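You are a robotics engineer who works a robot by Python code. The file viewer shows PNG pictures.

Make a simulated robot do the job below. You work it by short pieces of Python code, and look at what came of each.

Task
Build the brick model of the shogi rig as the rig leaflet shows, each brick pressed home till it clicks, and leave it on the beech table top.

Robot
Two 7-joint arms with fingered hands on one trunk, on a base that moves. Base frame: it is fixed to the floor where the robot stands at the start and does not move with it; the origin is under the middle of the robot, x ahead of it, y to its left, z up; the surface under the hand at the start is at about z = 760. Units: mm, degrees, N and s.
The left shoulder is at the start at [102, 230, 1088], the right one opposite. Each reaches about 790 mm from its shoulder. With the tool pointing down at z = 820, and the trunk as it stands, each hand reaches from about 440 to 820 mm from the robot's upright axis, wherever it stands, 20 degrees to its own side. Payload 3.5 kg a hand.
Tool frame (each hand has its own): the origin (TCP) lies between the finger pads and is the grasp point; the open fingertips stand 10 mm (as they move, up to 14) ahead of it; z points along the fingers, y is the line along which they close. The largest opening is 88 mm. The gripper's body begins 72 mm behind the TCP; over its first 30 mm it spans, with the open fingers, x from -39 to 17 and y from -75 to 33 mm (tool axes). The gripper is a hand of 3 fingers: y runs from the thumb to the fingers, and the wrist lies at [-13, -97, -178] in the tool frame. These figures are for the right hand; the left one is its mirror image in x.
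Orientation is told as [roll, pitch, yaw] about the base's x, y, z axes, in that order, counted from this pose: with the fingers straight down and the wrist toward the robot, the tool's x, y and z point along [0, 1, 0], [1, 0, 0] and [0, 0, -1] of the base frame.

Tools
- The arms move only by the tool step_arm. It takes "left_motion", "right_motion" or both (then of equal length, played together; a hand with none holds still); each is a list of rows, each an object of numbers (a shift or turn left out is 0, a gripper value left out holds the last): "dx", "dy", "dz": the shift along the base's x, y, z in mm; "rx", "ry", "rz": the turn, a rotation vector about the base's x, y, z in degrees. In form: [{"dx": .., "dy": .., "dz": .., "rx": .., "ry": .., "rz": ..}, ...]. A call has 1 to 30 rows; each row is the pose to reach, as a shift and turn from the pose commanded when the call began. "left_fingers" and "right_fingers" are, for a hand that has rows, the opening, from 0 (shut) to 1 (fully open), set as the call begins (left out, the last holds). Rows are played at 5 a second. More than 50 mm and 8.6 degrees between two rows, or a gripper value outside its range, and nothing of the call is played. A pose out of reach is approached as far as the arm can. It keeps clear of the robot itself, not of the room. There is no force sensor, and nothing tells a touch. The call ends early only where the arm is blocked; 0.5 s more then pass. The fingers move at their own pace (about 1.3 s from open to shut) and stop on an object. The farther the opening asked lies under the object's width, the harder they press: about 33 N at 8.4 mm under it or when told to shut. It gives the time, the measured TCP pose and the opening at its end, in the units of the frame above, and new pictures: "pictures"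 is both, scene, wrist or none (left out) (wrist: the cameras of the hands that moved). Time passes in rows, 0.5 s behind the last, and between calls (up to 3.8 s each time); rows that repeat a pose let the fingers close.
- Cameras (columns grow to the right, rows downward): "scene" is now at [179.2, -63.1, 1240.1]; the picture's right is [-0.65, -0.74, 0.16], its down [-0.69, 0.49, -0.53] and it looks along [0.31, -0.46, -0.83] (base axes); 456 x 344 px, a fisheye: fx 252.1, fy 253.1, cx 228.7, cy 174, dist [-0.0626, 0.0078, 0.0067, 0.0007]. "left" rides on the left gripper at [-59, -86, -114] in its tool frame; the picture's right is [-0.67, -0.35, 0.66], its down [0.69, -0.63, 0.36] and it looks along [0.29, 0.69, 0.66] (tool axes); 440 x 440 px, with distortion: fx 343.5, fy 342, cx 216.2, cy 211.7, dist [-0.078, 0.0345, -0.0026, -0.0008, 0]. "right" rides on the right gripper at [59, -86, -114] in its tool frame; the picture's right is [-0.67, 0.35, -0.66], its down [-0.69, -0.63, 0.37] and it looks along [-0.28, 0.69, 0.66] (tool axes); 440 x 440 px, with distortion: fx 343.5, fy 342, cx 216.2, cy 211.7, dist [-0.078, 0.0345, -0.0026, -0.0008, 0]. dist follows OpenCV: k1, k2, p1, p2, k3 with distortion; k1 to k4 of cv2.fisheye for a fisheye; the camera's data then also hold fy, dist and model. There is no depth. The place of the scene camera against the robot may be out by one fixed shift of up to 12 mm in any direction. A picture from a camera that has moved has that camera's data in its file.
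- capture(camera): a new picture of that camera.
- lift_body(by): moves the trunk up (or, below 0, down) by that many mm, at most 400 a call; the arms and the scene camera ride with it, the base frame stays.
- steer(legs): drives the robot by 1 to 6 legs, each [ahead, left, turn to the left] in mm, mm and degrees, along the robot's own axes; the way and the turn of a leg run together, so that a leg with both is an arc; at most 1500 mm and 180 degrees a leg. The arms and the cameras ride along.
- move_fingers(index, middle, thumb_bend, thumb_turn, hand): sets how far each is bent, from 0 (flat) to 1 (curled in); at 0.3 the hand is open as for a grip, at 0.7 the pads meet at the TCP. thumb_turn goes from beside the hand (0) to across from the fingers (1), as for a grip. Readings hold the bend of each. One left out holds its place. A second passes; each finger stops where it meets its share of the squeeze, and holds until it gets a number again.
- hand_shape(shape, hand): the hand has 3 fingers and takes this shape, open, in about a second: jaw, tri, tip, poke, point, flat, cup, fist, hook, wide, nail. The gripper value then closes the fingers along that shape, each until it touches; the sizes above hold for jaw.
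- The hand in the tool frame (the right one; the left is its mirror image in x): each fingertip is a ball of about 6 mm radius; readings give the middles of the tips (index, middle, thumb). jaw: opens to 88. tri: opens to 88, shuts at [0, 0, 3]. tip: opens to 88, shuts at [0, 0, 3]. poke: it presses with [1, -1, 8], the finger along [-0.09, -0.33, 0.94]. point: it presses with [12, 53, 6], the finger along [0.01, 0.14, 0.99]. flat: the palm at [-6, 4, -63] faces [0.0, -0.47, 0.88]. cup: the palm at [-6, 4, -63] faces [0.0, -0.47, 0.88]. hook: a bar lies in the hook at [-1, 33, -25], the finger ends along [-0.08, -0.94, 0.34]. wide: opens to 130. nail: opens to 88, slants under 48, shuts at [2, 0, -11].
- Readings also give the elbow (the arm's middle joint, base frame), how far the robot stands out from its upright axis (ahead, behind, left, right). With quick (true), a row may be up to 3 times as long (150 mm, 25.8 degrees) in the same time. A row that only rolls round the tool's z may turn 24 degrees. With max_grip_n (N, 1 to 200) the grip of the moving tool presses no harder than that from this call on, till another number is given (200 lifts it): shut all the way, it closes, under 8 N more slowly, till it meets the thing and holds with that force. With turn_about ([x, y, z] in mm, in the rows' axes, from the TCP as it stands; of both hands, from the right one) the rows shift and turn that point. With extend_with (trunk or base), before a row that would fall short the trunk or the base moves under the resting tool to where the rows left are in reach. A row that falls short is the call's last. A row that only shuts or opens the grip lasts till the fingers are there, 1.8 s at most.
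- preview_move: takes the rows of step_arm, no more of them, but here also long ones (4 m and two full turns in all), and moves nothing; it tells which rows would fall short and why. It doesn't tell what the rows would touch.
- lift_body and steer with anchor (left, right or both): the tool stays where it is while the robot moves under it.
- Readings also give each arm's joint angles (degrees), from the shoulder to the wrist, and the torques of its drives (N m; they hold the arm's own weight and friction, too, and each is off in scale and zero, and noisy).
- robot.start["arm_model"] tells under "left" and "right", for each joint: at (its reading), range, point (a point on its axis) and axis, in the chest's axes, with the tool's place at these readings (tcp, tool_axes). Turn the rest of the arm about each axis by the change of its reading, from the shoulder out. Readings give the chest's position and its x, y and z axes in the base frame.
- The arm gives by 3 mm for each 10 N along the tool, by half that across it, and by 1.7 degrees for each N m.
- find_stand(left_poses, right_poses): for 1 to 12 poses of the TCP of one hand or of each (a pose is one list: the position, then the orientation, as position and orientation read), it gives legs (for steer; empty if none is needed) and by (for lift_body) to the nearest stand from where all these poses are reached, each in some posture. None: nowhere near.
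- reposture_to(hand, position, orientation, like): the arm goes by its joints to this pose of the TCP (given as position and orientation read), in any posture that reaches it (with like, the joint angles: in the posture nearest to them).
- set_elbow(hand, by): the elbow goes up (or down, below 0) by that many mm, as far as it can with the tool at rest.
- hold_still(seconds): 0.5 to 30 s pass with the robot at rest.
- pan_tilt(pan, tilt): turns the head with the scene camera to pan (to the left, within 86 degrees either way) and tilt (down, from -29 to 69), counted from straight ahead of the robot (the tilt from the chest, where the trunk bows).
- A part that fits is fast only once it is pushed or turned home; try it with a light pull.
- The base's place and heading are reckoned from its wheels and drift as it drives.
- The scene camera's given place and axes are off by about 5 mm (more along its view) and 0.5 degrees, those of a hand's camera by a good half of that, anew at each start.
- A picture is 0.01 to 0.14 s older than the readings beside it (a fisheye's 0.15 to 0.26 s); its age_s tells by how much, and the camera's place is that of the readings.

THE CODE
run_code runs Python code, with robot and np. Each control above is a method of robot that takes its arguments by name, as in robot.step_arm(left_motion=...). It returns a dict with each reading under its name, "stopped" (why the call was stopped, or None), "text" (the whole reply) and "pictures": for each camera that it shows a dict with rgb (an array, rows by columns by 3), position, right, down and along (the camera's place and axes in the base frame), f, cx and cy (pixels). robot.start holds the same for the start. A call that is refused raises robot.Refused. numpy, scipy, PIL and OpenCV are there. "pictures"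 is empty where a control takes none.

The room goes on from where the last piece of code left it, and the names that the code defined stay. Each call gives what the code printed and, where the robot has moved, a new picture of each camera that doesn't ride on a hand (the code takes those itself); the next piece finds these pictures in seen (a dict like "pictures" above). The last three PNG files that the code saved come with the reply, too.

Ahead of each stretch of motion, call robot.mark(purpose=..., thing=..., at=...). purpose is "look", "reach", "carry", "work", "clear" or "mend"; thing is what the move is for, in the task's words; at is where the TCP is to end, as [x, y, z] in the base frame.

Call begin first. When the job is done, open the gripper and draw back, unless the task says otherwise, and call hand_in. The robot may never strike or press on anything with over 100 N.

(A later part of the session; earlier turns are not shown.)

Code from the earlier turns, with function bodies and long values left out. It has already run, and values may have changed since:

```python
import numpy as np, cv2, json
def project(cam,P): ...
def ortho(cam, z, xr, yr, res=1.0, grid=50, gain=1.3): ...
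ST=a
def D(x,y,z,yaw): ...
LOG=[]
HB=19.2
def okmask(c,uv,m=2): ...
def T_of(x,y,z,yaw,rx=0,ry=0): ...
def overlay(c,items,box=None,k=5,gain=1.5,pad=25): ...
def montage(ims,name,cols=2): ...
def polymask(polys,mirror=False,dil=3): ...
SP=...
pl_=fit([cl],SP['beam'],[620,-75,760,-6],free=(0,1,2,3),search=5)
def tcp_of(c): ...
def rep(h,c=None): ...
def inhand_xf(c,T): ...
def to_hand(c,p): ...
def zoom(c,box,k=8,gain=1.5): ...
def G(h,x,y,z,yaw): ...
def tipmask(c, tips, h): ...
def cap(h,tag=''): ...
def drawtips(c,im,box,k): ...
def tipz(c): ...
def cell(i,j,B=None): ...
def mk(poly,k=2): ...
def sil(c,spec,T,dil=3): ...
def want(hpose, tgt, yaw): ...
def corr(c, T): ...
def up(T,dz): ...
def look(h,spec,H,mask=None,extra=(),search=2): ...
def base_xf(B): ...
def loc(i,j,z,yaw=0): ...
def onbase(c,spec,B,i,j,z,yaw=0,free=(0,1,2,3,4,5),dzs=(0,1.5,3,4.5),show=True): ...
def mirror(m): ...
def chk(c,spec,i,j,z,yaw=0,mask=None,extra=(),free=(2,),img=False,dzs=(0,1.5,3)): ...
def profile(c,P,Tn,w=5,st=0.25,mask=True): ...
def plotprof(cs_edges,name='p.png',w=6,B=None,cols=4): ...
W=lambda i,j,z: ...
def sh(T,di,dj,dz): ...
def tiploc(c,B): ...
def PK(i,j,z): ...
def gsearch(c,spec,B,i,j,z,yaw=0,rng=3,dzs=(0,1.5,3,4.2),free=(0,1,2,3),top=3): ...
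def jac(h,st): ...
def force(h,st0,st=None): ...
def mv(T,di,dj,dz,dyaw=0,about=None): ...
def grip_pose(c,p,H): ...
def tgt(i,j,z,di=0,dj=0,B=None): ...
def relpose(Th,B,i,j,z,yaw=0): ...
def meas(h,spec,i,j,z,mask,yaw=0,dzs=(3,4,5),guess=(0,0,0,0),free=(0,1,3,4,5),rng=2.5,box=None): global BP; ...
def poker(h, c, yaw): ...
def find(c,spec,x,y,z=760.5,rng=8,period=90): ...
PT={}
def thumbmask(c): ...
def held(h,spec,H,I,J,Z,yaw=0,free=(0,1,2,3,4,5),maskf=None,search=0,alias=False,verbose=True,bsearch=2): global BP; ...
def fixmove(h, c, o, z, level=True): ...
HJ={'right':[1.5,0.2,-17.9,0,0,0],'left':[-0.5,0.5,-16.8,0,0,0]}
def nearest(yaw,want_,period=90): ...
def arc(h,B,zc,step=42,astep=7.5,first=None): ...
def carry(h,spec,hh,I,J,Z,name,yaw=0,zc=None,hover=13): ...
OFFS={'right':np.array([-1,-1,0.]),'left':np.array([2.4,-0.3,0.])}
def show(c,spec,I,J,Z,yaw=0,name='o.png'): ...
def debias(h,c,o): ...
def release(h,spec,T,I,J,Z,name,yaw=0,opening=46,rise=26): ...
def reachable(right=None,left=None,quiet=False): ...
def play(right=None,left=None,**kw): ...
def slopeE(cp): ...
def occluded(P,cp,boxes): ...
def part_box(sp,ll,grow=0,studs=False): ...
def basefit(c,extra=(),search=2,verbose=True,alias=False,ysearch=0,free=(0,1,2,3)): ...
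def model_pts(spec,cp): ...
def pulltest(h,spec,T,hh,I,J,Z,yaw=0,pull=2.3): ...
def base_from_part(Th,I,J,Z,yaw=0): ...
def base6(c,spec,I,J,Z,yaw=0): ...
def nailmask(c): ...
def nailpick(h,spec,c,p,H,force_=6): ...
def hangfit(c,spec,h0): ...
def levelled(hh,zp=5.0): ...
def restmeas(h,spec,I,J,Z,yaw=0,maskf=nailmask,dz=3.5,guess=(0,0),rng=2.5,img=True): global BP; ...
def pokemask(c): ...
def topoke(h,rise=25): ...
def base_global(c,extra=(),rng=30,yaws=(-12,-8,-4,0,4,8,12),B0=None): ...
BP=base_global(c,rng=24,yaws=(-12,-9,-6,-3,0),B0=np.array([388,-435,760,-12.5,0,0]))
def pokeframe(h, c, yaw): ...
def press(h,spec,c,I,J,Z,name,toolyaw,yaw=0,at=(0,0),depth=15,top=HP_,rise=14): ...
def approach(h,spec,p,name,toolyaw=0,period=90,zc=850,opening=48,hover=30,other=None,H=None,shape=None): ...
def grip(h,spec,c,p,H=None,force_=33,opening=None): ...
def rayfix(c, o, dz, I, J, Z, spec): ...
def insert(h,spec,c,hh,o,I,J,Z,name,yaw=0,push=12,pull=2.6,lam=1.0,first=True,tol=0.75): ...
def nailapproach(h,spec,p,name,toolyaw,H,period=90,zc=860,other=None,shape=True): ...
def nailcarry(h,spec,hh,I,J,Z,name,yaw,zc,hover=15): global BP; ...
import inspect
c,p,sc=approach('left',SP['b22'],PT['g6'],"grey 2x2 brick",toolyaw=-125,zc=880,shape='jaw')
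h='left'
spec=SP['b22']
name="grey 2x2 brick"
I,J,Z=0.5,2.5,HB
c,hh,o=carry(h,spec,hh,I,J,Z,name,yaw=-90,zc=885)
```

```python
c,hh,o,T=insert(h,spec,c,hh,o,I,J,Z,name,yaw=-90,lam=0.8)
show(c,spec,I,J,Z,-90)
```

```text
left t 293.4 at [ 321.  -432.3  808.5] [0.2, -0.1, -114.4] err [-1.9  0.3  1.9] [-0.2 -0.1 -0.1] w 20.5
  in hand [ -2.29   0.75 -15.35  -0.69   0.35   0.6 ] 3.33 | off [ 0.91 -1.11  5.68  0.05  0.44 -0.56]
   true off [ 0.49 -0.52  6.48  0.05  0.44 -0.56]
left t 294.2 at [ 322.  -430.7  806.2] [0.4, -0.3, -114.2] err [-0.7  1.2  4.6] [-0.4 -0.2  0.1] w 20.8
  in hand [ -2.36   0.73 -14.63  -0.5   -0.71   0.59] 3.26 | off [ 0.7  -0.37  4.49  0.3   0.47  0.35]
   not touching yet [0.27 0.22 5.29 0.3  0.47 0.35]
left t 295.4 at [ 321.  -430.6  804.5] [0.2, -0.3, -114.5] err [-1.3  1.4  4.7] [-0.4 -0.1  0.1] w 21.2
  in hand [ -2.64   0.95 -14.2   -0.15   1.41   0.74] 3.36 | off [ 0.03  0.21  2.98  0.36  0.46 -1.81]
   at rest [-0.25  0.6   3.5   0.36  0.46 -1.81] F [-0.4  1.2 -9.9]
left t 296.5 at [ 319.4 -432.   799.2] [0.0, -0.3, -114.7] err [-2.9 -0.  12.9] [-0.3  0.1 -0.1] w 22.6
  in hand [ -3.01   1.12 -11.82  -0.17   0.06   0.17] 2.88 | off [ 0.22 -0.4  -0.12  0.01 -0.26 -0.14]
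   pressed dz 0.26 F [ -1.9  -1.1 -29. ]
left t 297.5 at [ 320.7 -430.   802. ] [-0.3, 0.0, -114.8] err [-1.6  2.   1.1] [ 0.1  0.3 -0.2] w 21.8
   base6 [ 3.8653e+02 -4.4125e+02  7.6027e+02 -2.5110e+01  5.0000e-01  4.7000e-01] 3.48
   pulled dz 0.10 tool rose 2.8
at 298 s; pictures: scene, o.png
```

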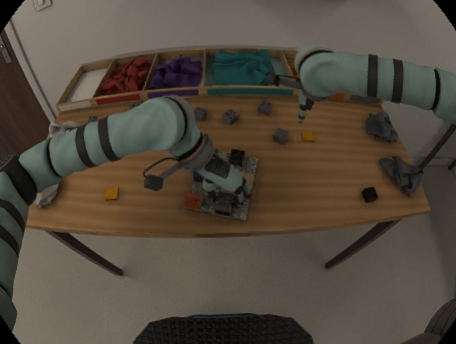

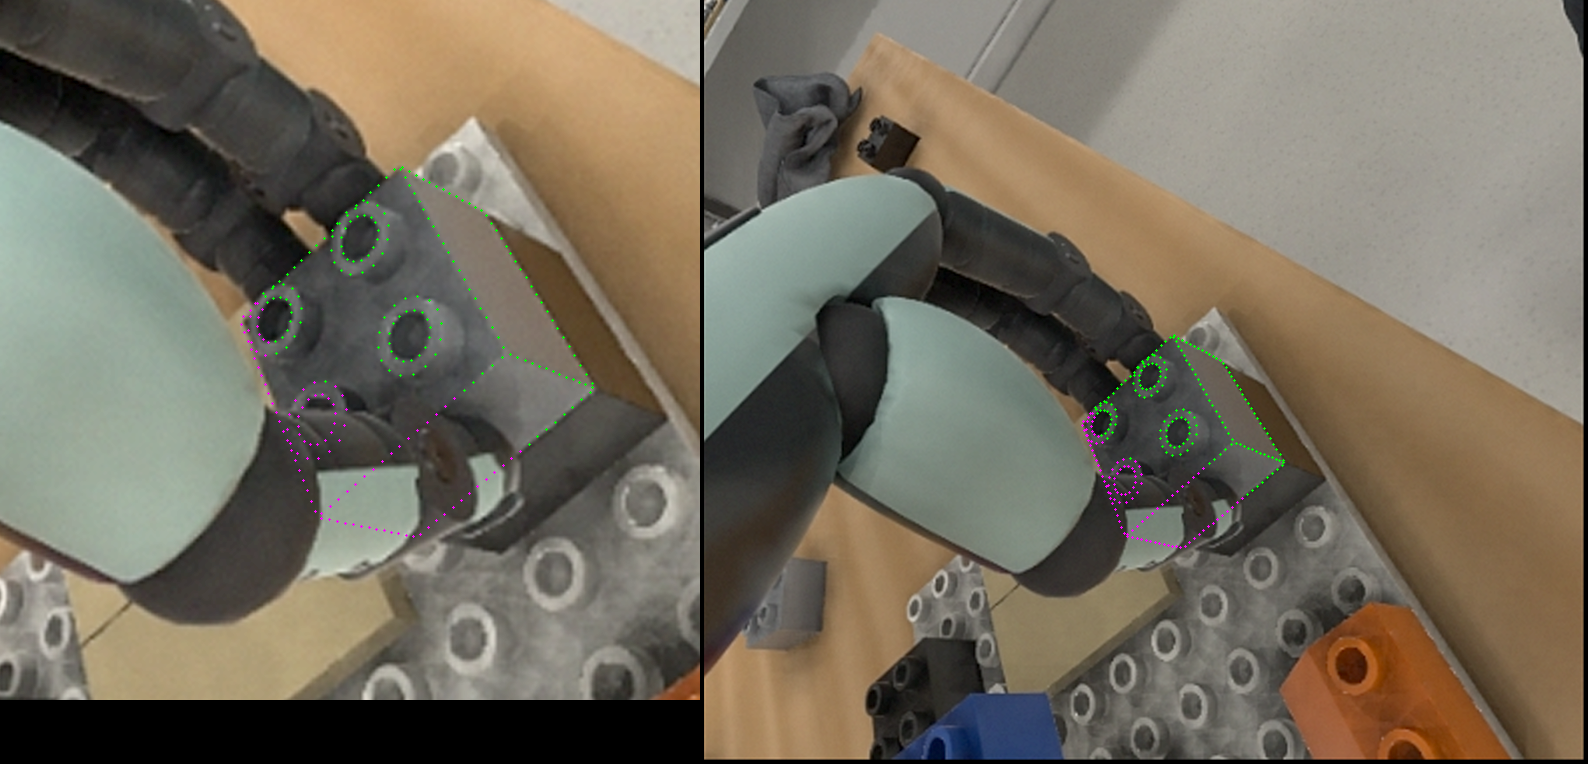

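```python
release(h,spec,up(T,0.3),I,J,Z,name,yaw=-90,opening=46,rise=34)
def hoverpose(h,p,toolyaw,hover=30,H=None,period=90):
    H=np.array(HJ[h] if H is None else H,float);p=p.copy();p[3]=nearest(p[3]-H[3],toolyaw,period)+H[3]
    T=want(H,[p[0],p[1],760],p[3]);return up((T[0]+OFFS[h]*0.5,T[1]),hover),p
Tl,pl5=hoverpose('left',PT['g5'],-105,hover=45)
pathL=arc('left',Tl,905)
print(len(pathL),[q[0].round().tolist() for q in pathL])
print(reachable(left=pathL))
```

```text
left t 298.0 at [ 321.3 -431.5  800.1] [-0.2, -0.1, -114.7] err [-1.   0.5  2.5] [-0.   0.2 -0.1] w 21.8
left t 300.2 at [ 320.4 -430.6  833.8] [-0.2, 0.1, -114.7] err [-1.9  1.4  1.2] [ 0.2  0.1 -0.1] w 45.2
14 [[329.0, -428.0, 849.0], [348.0, -418.0, 862.0], [373.0, -404.0, 872.0], [402.0, -388.0, 878.0], [433.0, -370.0, 883.0], [467.0, -351.0, 885.0], [502.0, -331.0, 885.0], [536.0, -312.0, 884.0], [570.0, -293.0, 880.0], [602.0, -275.0, 874.0], [630.0, -259.0, 866.0], [654.0, -246.0, 854.0], [671.0, -236.0, 839.0], [677.0, -233.0, 821.0]]
left hand would fall short: row 10, 11, 12, 13, 14 (row 10: the arm is stretched; short by 13.0 mm and 0.0 degrees; no clear posture reaches the last pose from here; it does with the base 100.0 mm ahead and 0.0 to the left and the trunk moved by -150.0; with extend_with the robot looks for a place from which the rows are in reach)
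left fingertips at the last pose, as now bent (base frame): [[662.0, -258.0, 819.0], [677.0, -262.0, 819.0], [683.0, -202.0, 820.0]]
False
at 300 s; pictures: scene
```

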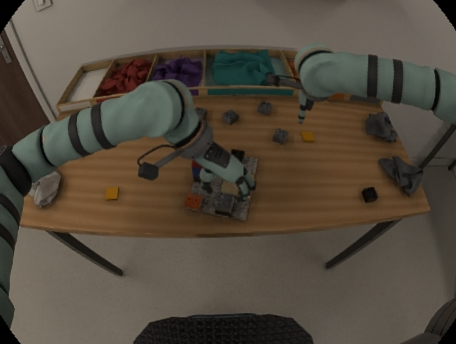

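```python
for ty in (-15,):
    for hv in (45,0):
        Tl,pl5=hoverpose('left',PT['g5'],ty,hover=hv);print(Tl[0].round(),pl5[3],reachable(left=[D(400,-380,880,-90),D(550,-300,870,-40),Tl]))
for ty in (-31,-121):
    Tl,_=hoverpose('left',PT['g4'],ty,hover=0);print('g4',Tl[0].round(),_[3],reachable(left=[D(400,-380,880,-90),Tl]))
print(pl_)
for ty in (-96.5,83.5):
    print('beam',ty,reachable(left=[D(400,-380,880,-90),D(550,-200,850,ty/2-45),D(pl_[0],pl_[1],757,ty)]))
print(robot.start['text'][:0], ST['text'][:1500])
```

```text
[ 678. -234.  821.] -14.465572085781304 True
[ 678. -234.  776.] -14.465572085781304 True
g4 [ 612. -418.  776.] -31.533589432680984 True
left hand would fall short: row 2 (row 2: the arm is stretched; short by 71.0 mm and 9.0 degrees; no clear posture reaches the last pose from here; it does with the base 100.0 mm ahead and 0.0 to the left and the trunk moved by -150.0; with extend_with the robot looks for a place from which the rows are in reach)
left fingertips at the last pose, as now bent (base frame): [[589.0, -437.0, 774.0], [602.0, -445.0, 774.0], [625.0, -390.0, 775.0]]
g4 [ 611. -417.  776.] -121.53358943268098 False
[620.16218943 -74.67640409 760.49067694  -6.54205334   0.
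   0.        ]
left hand would fall short: row 3 (row 3: the arm is stretched; short by 63.0 mm and 1.0 degrees; the last pose is in reach with the trunk moved by -100.0 mm; with extend_with the robot looks for a place from which the rows are in reach)
left fingertips at the last pose, as now bent (base frame): [[609.0, -101.0, 755.0], [624.0, -103.0, 755.0], [622.0, -43.0, 756.0]]
beam -96.5 False
left hand would fall short: row 3 (row 3: the arm is stretched; short by 104.0 mm and 163.0 degrees; another posture of the arm reaches the last pose; with extend_with the robot looks for a place from which the rows are in reach)
left fingertips at the last pose, as now bent (base frame): [[628.0, -45.0, 755.0], [613.0, -43.0, 755.0], [615.0, -103.0, 756.0]]
beam 83.5 False
 t: 300.2
left_position: [320.4, -430.6, 833.8]
left_orientation: [-0.2, 0.1, -114.7]
left_grip_width: 45.2
left_shape: jaw
left_bend: [0.49, 0.49, 0.5, 1.0]
left_fingertips: [[-5.7, 28.3, 2.7], [8.9, 28.9, 3.0], [0.2, -29.2, 1.8]]
left_joint angles: [79.6, 42.1, -62.1, 106.6, 115.4, -74.1, -10.3]
left_joint torques: [13.01, 3.52, 5.28, -0.09, 0.44, 0.3, -0.02]
left_elbow: [328.4, -61.8, 994.3]
right_position: [480.2, -649.7, 857.1]
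right_orientation: [-0.1, -0.1, -37.8]
right_grip_width: 42.1
right_shape: jaw
right_bend: [0.51, 0.51, 0.51, 1.0]
right_fingertips: [[4.8, 26.8, 2.8], [-9.0, 27.6, 3.1], [-0.6, -28.1, 2.8]]
right_joint angles: [104.6, 59.7, -95.1, 98.7, 85.3, -87.3, 124.8]
right_joint torques: [13.0, 3.24, 5.56, -0.95, -0.16, -0.03, 0.01]
right_elbow: [191.9, -784.6, 1129.6]
left joints allow a turn about the tool's z of: [80.0, -120.0]
trunk travel left (down, up): [-150.0, 305.0]
robot x, y, heading: [-95.0, -341.2, -9.2]
stands out: [670.0, 237.0, 406.0, 465.0]
chest position: [-51.9, -351.8, 1066.5]
chest axes: [[0.9565, -0.1559, -0.2467], [0.161, 0.9869, 0.0005], [0.2434, -0.0402, 0.9691]]
head pan, tilt: [-3.1, 42.1]
at 300 s; pictures: scene
```

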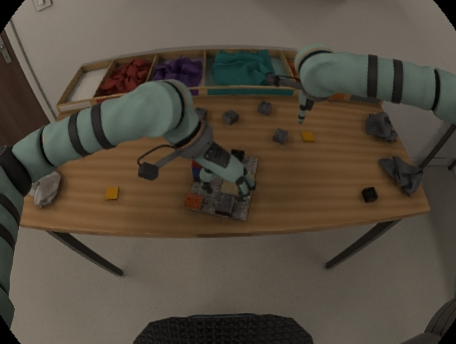

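```python
print([(i,l['hand'],l.get('tag')) for i,l in enumerate(LOG) if l['hand']=='scene'])
# left-hand pictures that had g5 in view
cands=[]
for i,l in enumerate(LOG):
    if l['hand']=='left':
        P=np.array([[676.8,-232.9,775.]]);d=P[0]-l['position']
        if d@np.array(l['along'])>0.6*np.linalg.norm(d):
            uv=project(l,P)[0]
            if 20<uv[0]<420 and 20<uv[1]<420: cands.append((i,uv.round(),round(np.linalg.norm(d))))
print(cands)
```

```text
[(0, 'scene', ''), (51, 'scene', '')]
[(2, array([220., 165.]), 441), (3, array([134., 108.]), 397), (4, array([134., 108.]), 397), (6, array([109.,  91.]), 387), (7, array([106.,  90.]), 385), (8, array([106.,  90.]), 385), (9, array([106.,  91.]), 386), (10, array([123., 101.]), 392), (11, array([106., 100.]), 395), (12, array([109.,  99.]), 396), (13, array([109.,  99.]), 396), (14, array([99., 77.]), 395), (15, array([102.,  66.]), 386), (16, array([111.,  71.]), 391), (17, array([111.,  71.]), 390), (18, array([124.,  80.]), 395), (19, array([125.,  75.]), 394), (20, array([103.,  63.]), 388), (21, array([103.,  63.]), 388), (22, array([103.,  63.]), 388), (23, array([116.,  73.]), 392), (65, array([ 74., 257.]), 478), (112, array([ 25., 216.]), 465), (115, array([ 23., 216.]), 463), (124, array([224., 192.]), 234), (125, array([186., 170.]), 208), (126, array([ 39., 293.]), 438), (127, array([ 30., 302.]), 438), (128, array([ 26., 302.]), 436), (129, array([ 21., 301.]), 434), (130, array([ 25., 301.]), 437), (133, array([ 50., 322.]), 445), (134, array([ 43., 307.]), 447), (135, array([ 44., 307.]), 446), (136, array([ 40., 307.]), 445), (137, array([ 42., 308.]), 445)]
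at 300 s; pictures: none, as the robot has not moved
```

```python
l=LOG[124]
im1=overlay(l,[(SP['b22'],T_of(*PT['g5']))],box=(0,0,440,440),k=2,gain=1.5)
im2=ortho(l,760,(600,800),(-340,-130),res=0.25,grid=20)
montage([im1,im2],'o.png')
```

```text
at 300 s; pictures: o.png
```

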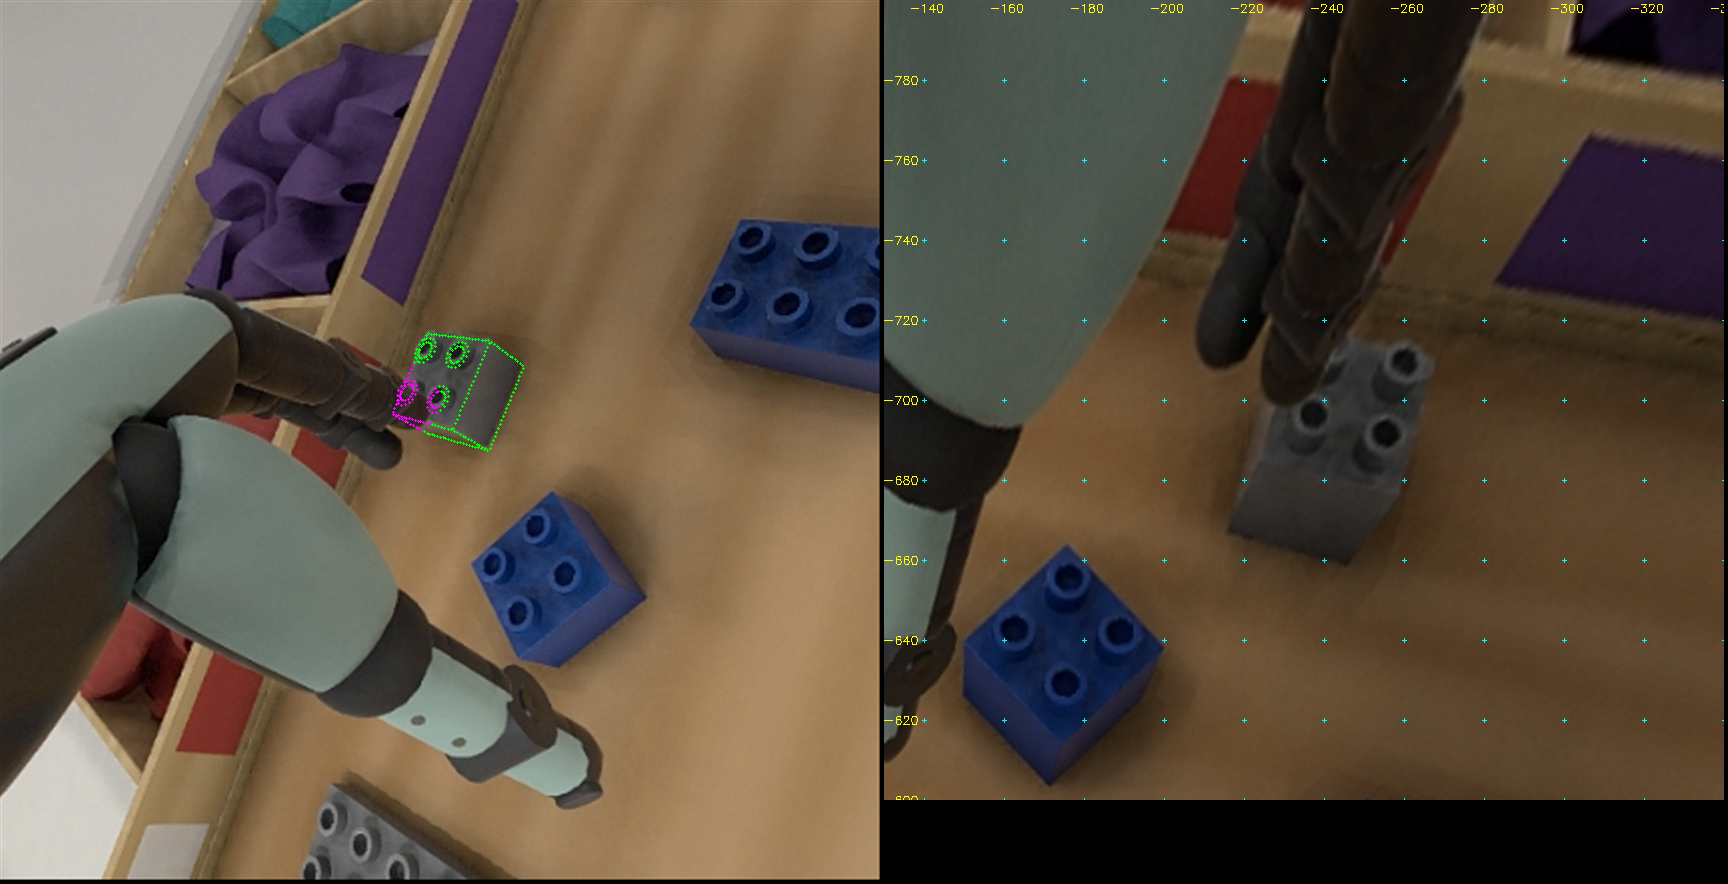

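```python
c=cap('left');P,R=tcp_of(c)
from PIL import Image,ImageDraw
im=zoom(c,(0,0,440,440),k=3,gain=1.8) 
im=im if isinstance(im,Image.Image) else Image.fromarray(im)
dr=ImageDraw.Draw(im)
for y in (30,35,40,45,50):
    pts=np.array([[-5.7,y,z] for z in np.arange(10,-81,-5.)]);uv=(project(c,P+pts@R.T)+0.5)*3
    dr.line([tuple(u) for u in uv],fill=(255,255,0) if y%10==0 else (0,255,255),width=1);dr.text(tuple(uv[0]),str(y),fill=(255,0,0))
for z in (0,-20,-30,-40,-60):
    pts=np.array([[-5.7,y,z] for y in np.arange(25,56,5.)]);uv=(project(c,P+pts@R.T)+0.5)*3
    dr.line([tuple(u) for u in uv],fill=(255,0,255),width=1);dr.text(tuple(uv[-1]),str(z),fill=(255,0,0))
im.save('o.png')
l=LOG[124];print(l['position'])
r=robot.find_stand(left_poses=[[678,-234,776,0,0,-104.5],[620,-75,757,0,0,-96.5],[436,-484,841,0,0,-115],[378,-456,850,0,0,-115],[320,-430,860,0,0,-115]],right_poses=[[320,-430,841,0,0,-25],[603,-602,776,0,0,-38],[288,-785,776,0,0,0]])
print(r['text'])
```

```text
[ 521.6 -147.8  927.9]
legs: [[75.0, 75.0, 0.0], [0.0, 0.0, -15.0]]
by: -100.0
at 300 s; pictures: scene, o.png
```

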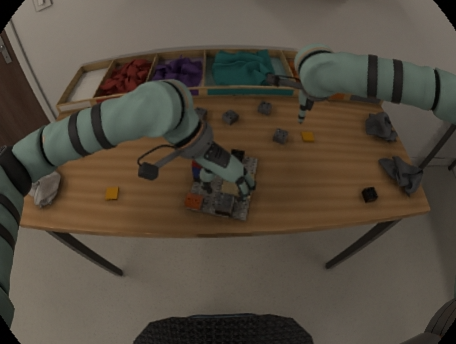

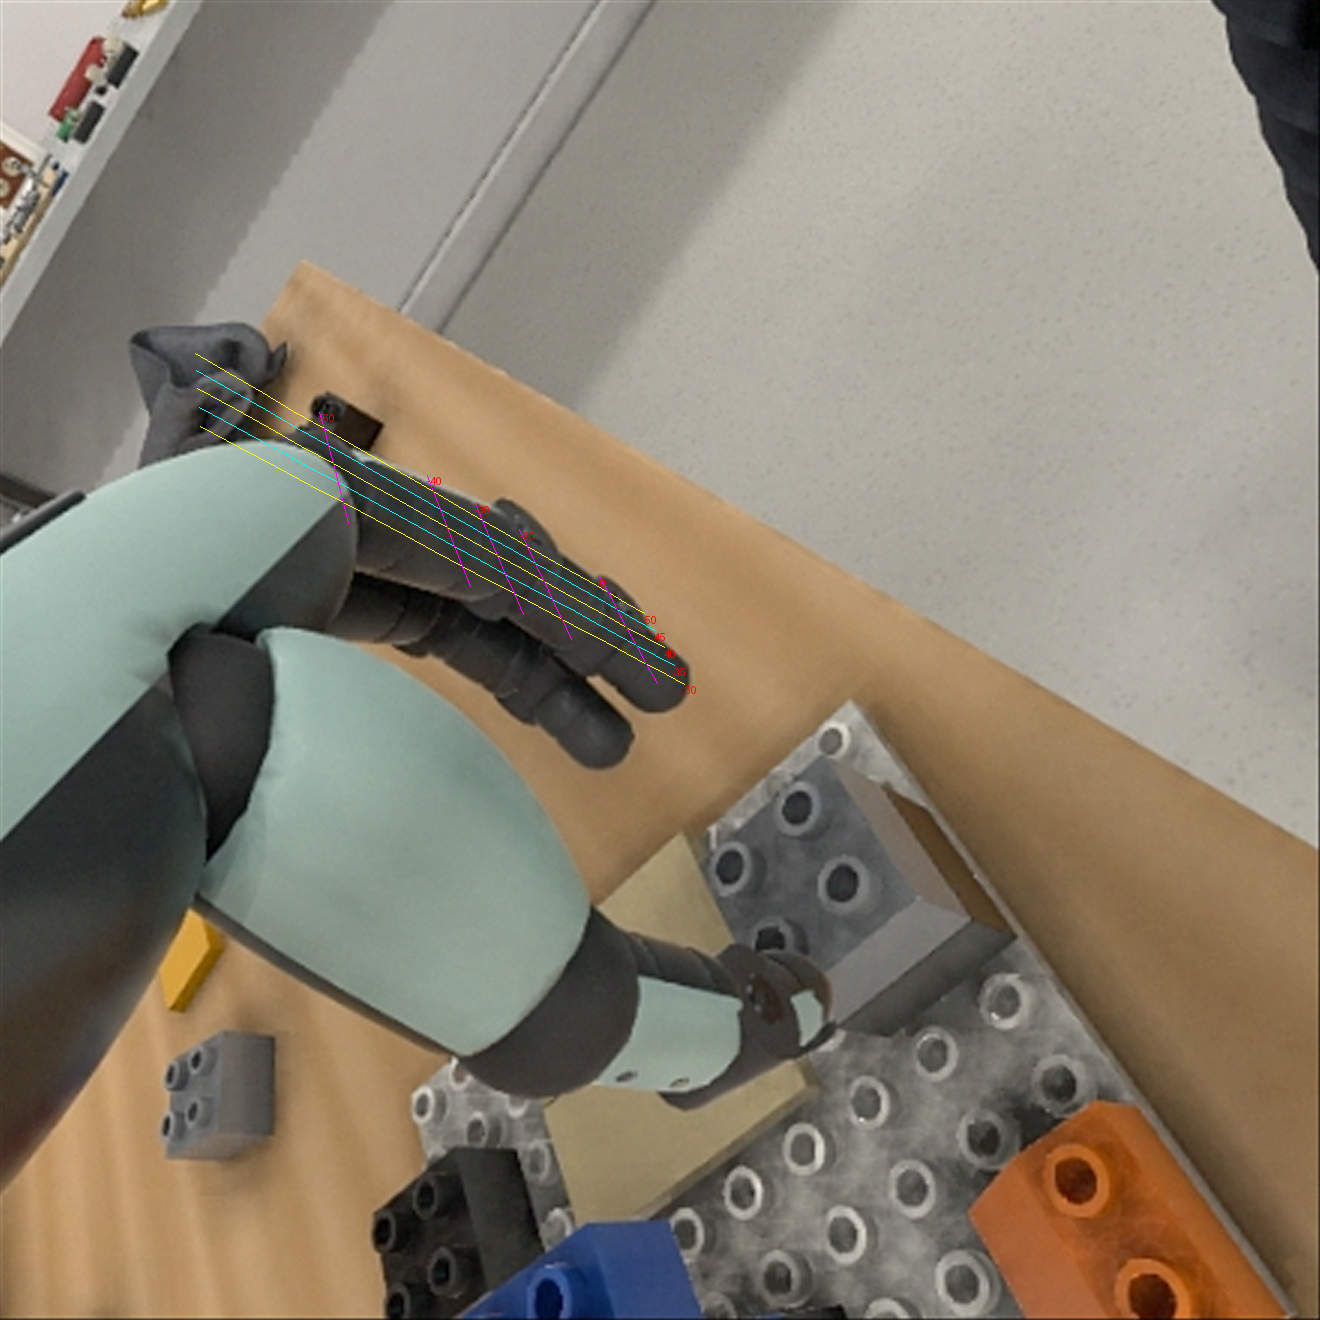

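```python
pathL=arc('left',D(520,-225,870,-105),905)
h='right';I,J,Z=8.5,2.5,HB
c,p,sc=approach('right',spec,PT['g1'],name,toolyaw=-38,zc=850,other={'left':pathL})
montage([overlay(c,[(spec,T_of(*p))],k=4,gain=2,pad=60)],'o.png')
```

```text
right t 303.3 at [ 489.5 -609.2  805.8] [-0.1, -0.1, -37.8] err [ 0.6  0.1 -2.1] [-0.1 -0.   0.2] w 46.6
left t 303.3 at [ 517.  -223.6  870.5] [0.0, -0.1, -104.9] err [-3.   1.4  0.5] [-0.1  0.   0.1] w 45.3
2x2 [ 490.1  -610.98  758.91  -38.18    0.      0.  ] score 2.63 n 252
  rel [  2.    -1.66 -45.5   -0.38   0.09   0.14]
at 303 s; pictures: scene, o.png
```

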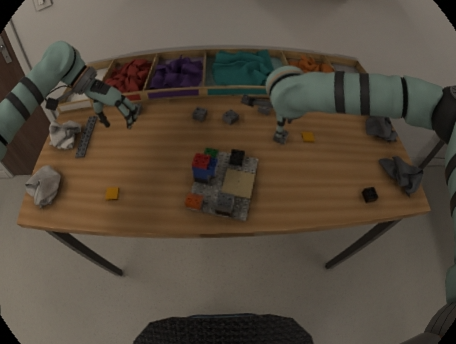

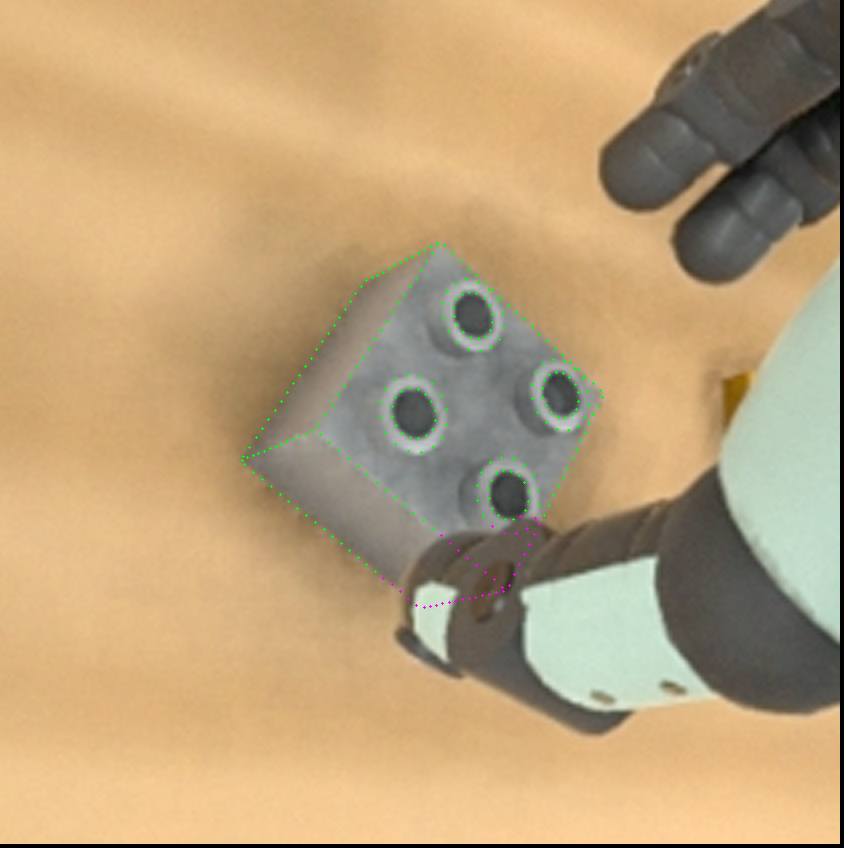

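```python
c,hh=grip(h,spec,c,p)
c,hh,o=carry(h,spec,hh,I,J,Z,name,yaw=0,zc=860)
show(c,spec,I,J,Z,0)
```

```text
right t 305.1 at [ 488.8 -610.5  778.3] [-0.3, 0.0, -38.3] err [ 0.6  0.7 -2. ] [-0.4  0.1  0.1] w 46.6
right t 306.6 at [ 488.8 -610.5  778.3] [-0.3, 0.0, -38.3] err [ 0.6  0.7 -2. ] [-0.4  0.1  0.1] w 22.4
2x2 [  0.85   0.89 -18.71   2.84   0.     0.  ] score 2.73 n 227
right t 308.4 at [ 435.9 -484.3  816. ] [-0.2, 0.0, -28.0] err [ 0.4 -0.  -1.3] [-0.2  0.1 -0. ] w 21.4
base [ 385.87 -441.74  759.03  -24.37    0.      0.  ] 3.95
  in hand [  0.34   0.61 -18.44  -0.48  -0.17   0.54] 3.63 | off [-2.16 -1.14 11.7  -4.04 -0.18  0.6 ]
at 308 s; pictures: scene, o.png
```

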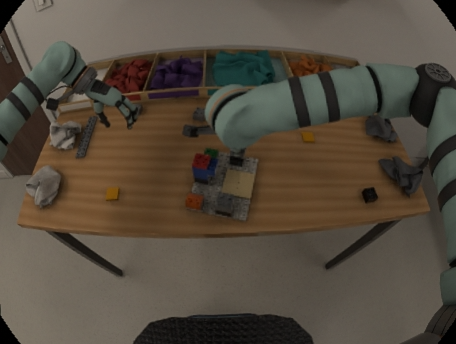

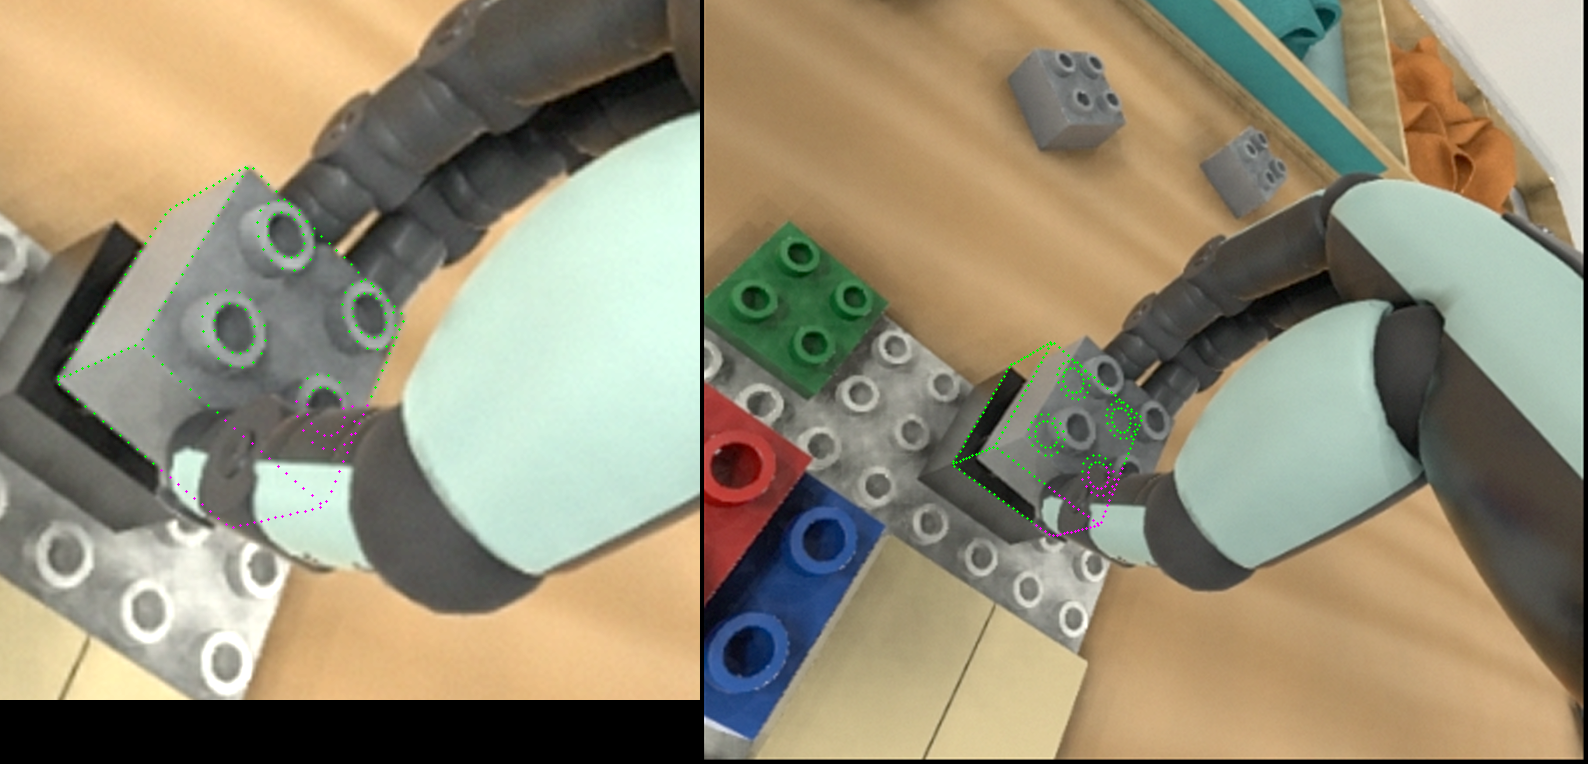

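```python
c,hh,o,T=insert(h,spec,c,hh,o,I,J,Z,name,yaw=0,lam=0.8)
show(c,spec,I,J,Z,0)
```

```text
right t 309.5 at [ 438.6 -484.2  809.5] [-0.4, 0.1, -23.8] err [ 0.3  0.6 -0.8] [-0.3  0.3  0.1] w 21.4
  in hand [  0.31   0.65 -18.37  -0.48  -0.17   0.54] 3.72 | off [-0.87 -0.3   5.23  0.22 -0.39  0.55]
   true off [-1.45  0.09  6.03  0.22 -0.39  0.55]
right t 310.2 at [ 439.2 -485.4  807.4] [-0.4, 0.0, -23.8] err [-0.4  0.1  1.6] [-0.4  0.2  0.3] w 21.7
  in hand [  0.39   0.74 -17.92  -0.31   0.17   0.24] 3.59 | off [ 0.55 -0.33  4.31  0.41 -0.07  0.21]
   not touching yet [-0.04  0.06  5.11  0.41 -0.07  0.21]
right t 311.4 at [ 440.4 -483.6  806. ] [-0.3, 0.1, -24.2] err [0.8 1.9 1.8] [-0.2  0.2  0.3] w 21.7
  in hand [  0.19   0.53 -17.91  -0.21   0.17   0.6 ] 3.58 | off [-0.07  0.04  2.99 -0.01 -0.04  0.54]
   at rest [-0.44  0.29  3.5  -0.01 -0.04  0.54] F [ 3.4  0.6 -8.4]
right t 312.5 at [ 441.  -485.1  800.2] [-0.1, -0.4, -24.2] err [1.4 0.4 9.5] [-0.3 -0.3  0.3] w 22.6
  in hand [ 3.000e-02 -1.000e-02 -1.594e+01 -1.500e-01  5.000e-02  2.400e-01] 3.16 | off [ 0.47 -0.19 -0.36  0.08 -0.04 -0.27]
   pressed dz 0.09 F [  2.3   1.8 -27.4]
right t 313.6 at [ 439.8 -484.4  803.7] [-0.3, 0.0, -24.3] err [ 0.2  1.1 -1.6] [-0.3  0.1  0.2] w 21.4
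   base6 [ 3.8684e+02 -4.4239e+02  7.5978e+02 -2.4170e+01 -5.6000e-01  3.8000e-01] 3.66
   pulled dz 0.13 tool rose 3.5
at 314 s; pictures: scene, o.png
```

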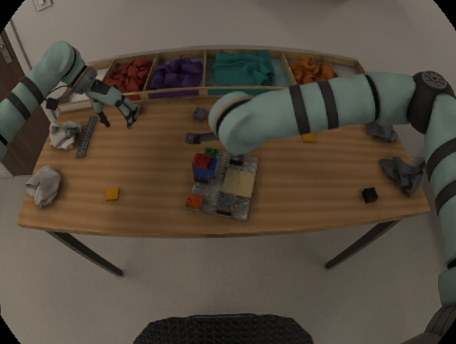

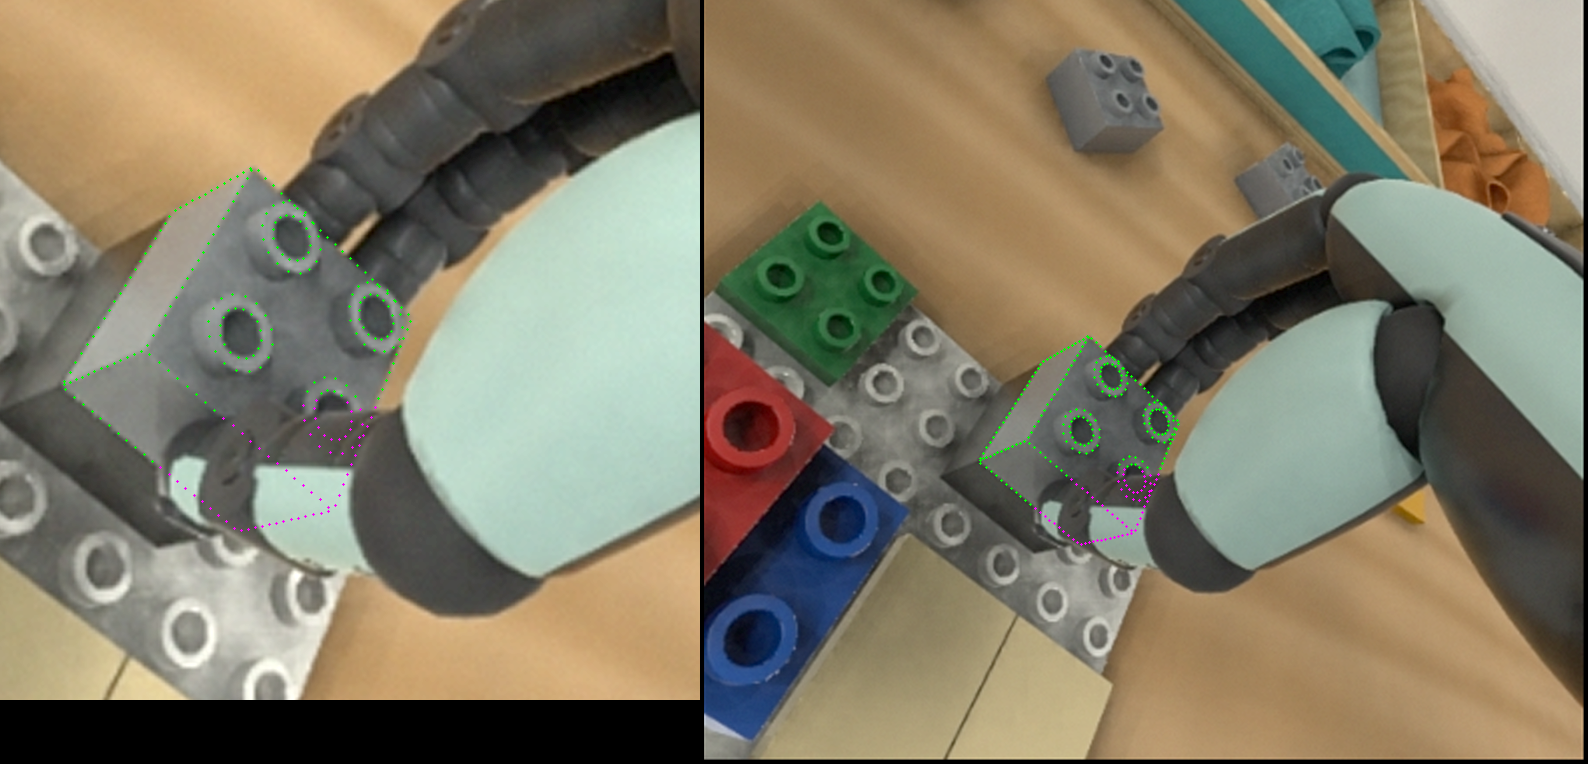

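```python
src=inspect.getsource(insert)
src=src.replace("    Tz=CMD[h][0][2]-o[2]\n","    Tz=CMD[h][0][2]-o[2];e0=pose(h)[0][2]-CMD[h][0][2];touch=True\n")
src=src.replace("        if k: P(","        if not touch: P([up(T,2.5),up(T,1.5)])\n        elif k: P(")
src=src.replace("        if o[2]>5.0: Tz-=","        touch=pose(h)[0][2]-CMD[h][0][2]-e0>1.2 or o[2]<4.4\n        if not touch: Tz-=")
exec(src)
release(h,spec,up(T,0.3),I,J,Z,name,yaw=0,opening=48,rise=26)
c,p,sc=approach('right',spec,PT['g3'],name,toolyaw=-50,zc=855)
montage([overlay(c,[(spec,T_of(*p))],k=4,gain=2,pad=60)],'o.png')
```

```text
right t 314.0 at [ 440.1 -484.3  802.2] [-0.3, -0.1, -24.3] err [0.5 1.2 0.2] [-0.3  0.   0.2] w 21.4
right t 316.3 at [ 439.7 -484.8  826.8] [-0.4, 0.0, -24.2] err [ 0.1  0.7 -2.2] [-0.4  0.2  0.3] w 47.5
right t 318.7 at [ 581.4 -496.7  805.2] [-0.5, 0.0, -57.0] err [ 0.8  0.2 -2.7] [-0.3  0.4  0.2] w 47.5
2x2 [ 579.72 -499.37  759.62  -57.5     0.      0.  ] score 2.70 n 257
  rel [ 1.740e+00 -1.780e+00 -4.588e+01 -5.000e-01  4.200e-01  3.000e-02]
at 319 s; pictures: scene, o.png
```

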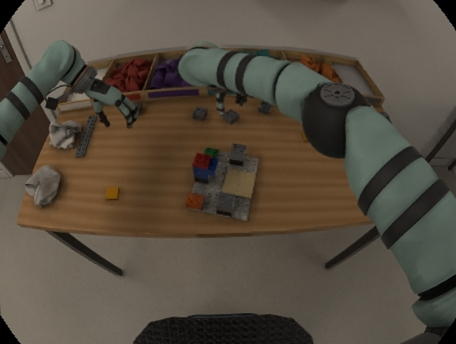

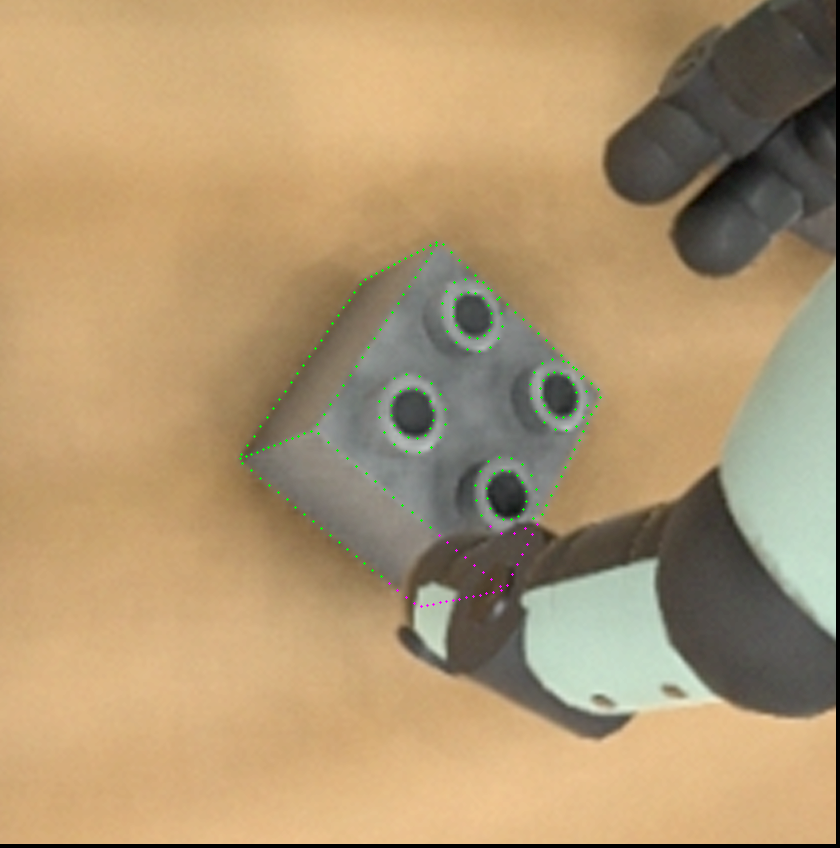

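```python
I,J,Z=0.5,2.5,2*HB
c,hh=grip(h,spec,c,p);hh[3]=-0.5
c,hh,o=carry(h,spec,hh,I,J,Z,name,yaw=0,zc=905)
show(c,spec,I,J,Z,0);print(ST['right_joint angles'])
```

```text
right t 319.9 at [ 578.1 -498.6  777.7] [0.2, 0.1, -57.5] err [-0.7 -0.2 -2.2] [-0.1  0.2  0.2] w 47.5
right t 321.6 at [ 578.1 -498.5  778. ] [0.2, 0.0, -57.5] err [-0.7 -0.1 -1.9] [-0.1  0.2  0.2] w 22.6
2x2 [  1.32   0.73 -18.15   1.64   0.     0.  ] score 2.82 n 223
right t 325.0 at [ 319.9 -432.1  832.6] [-0.5, 0.3, -23.8] err [ 0.5 -0.2 -3.4] [-0.3  0.5 -0.1] w 20.1
base [ 386.96 -443.6   759.77  -24.11    0.      0.  ] 3.43
  in hand [  0.86   2.19 -18.38  -1.88   0.28  -0.23] 3.53 | off [-1.18  0.    9.42 -1.48 -0.11 -0.02]
[116.1, 33.9, -100.6, 124.9, 94.6, -105.5, 168.5]
at 325 s; pictures: scene, o.png
```

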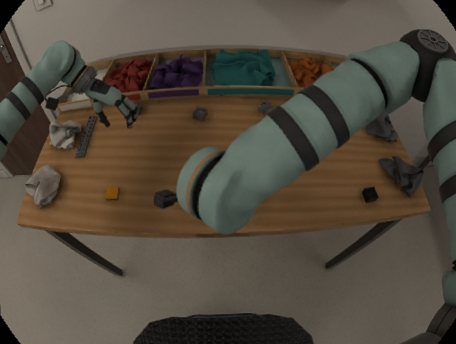

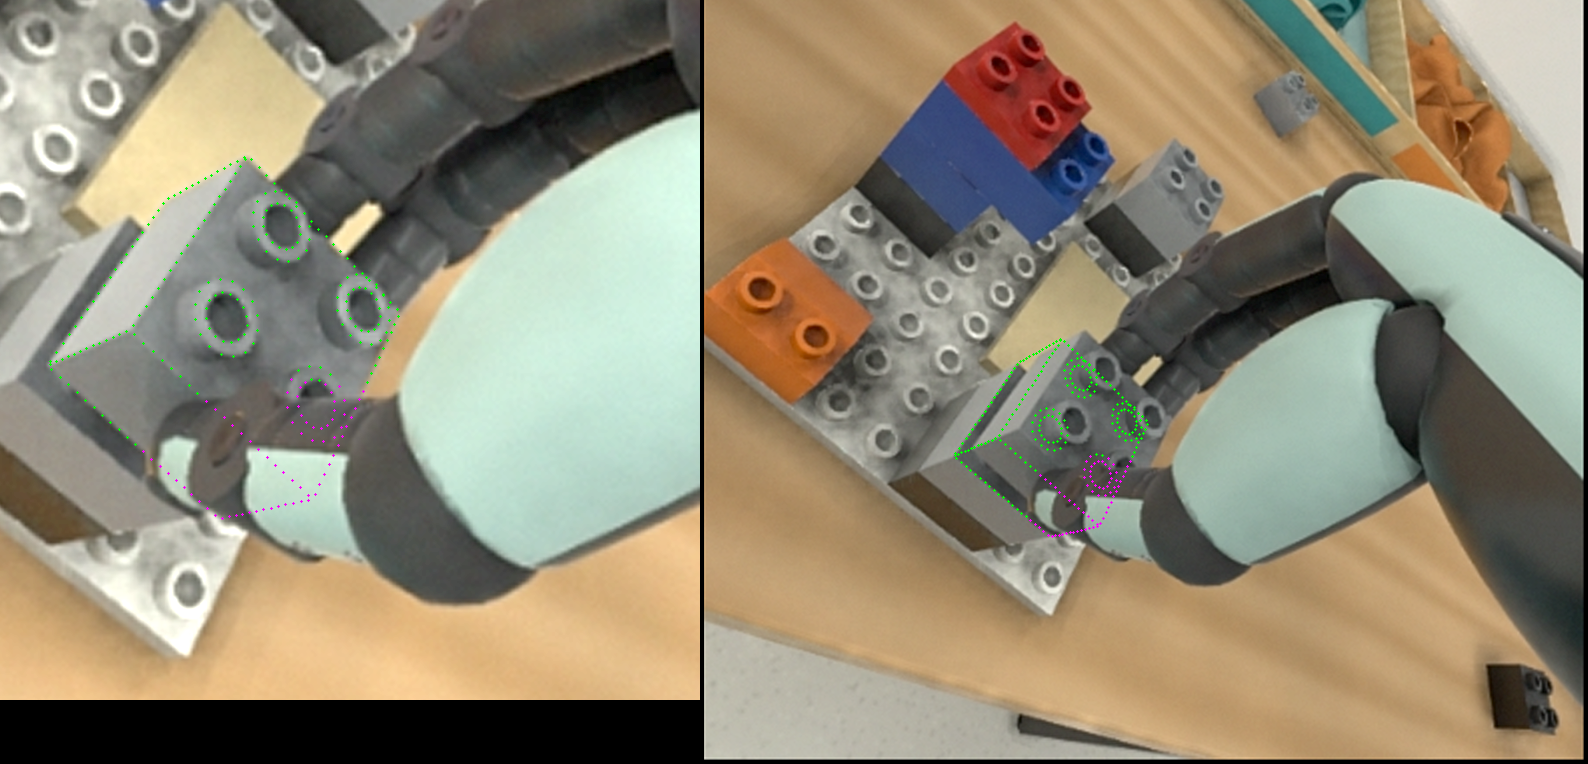

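```python
c,hh,o,T=insert(h,spec,c,hh,o,I,J,Z,name,yaw=0,lam=0.8)
show(c,spec,I,J,Z,0);print(ST['right_joint angles'])
```

```text
right t 325.9 at [ 320.7 -433.8  827.4] [-0.3, 0.1, -22.1] err [-0.2 -0.8 -3.8] [-0.2  0.2  0.1] w 20.1
  in hand [  0.85   1.97 -18.41  -1.25   0.32  -0.07] 3.42 | off [ 0.29 -0.47  5.25  0.84  0.07 -0.09]
   true off [-0.31 -0.11  6.05  0.84  0.07 -0.09]
right t 326.6 at [ 322.7 -433.   826.6] [-0.5, 0.1, -22.8] err [ 1.5  0.  -0.1] [-0.4  0.3  0.2] w 20.1
  in hand [  0.79   1.38 -17.88  -0.05   0.08   0.3 ] 3.33 | off [ 1.12  0.2   3.73  1.12 -0.27  0.32]
   at rest [ 1.29  0.09  3.5   1.12 -0.27  0.32] F [ 0.9  0.4 -7.5]
right t 327.8 at [ 320.  -431.5  826.7] [-0.4, 0.2, -24.0] err [0.  1.1 0. ] [-0.3  0.3  0.2] w 20.1
  in hand [  1.07   1.25 -18.17  -0.06  -0.03  -0.26] 3.30 | off [-0.37  0.45  3.54  0.12 -0.43 -0.27]
   at rest [-0.33  0.42  3.5   0.12 -0.43 -0.27] F [ 0.9  0.6 -7.4]
right t 328.9 at [ 321.4 -430.6  821.4] [-0.3, -0.3, -23.7] err [1.4 2.  8.2] [-0.4 -0.2  0.5] w 21.5
  in hand [  1.92  -2.24 -22.23  -3.21   4.81   8.33] 1.60 | off [ 0.89 -1.37 -6.07 -2.52  4.52  8.1 ]
   pressed dz 2.52 F [ -0.1  -1.7 -26.6]
right t 330.1 at [ 321.9 -434.   828.6] [-0.6, 0.3, -24.1] err [ 1.9 -1.4 -2.1] [-0.4  0.5  0.1] w 20.8
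NOT DOWN
[115.9, 33.5, -101.2, 124.5, 94.0, -105.1, 168.7]
at 330 s; pictures: scene, o.png
```

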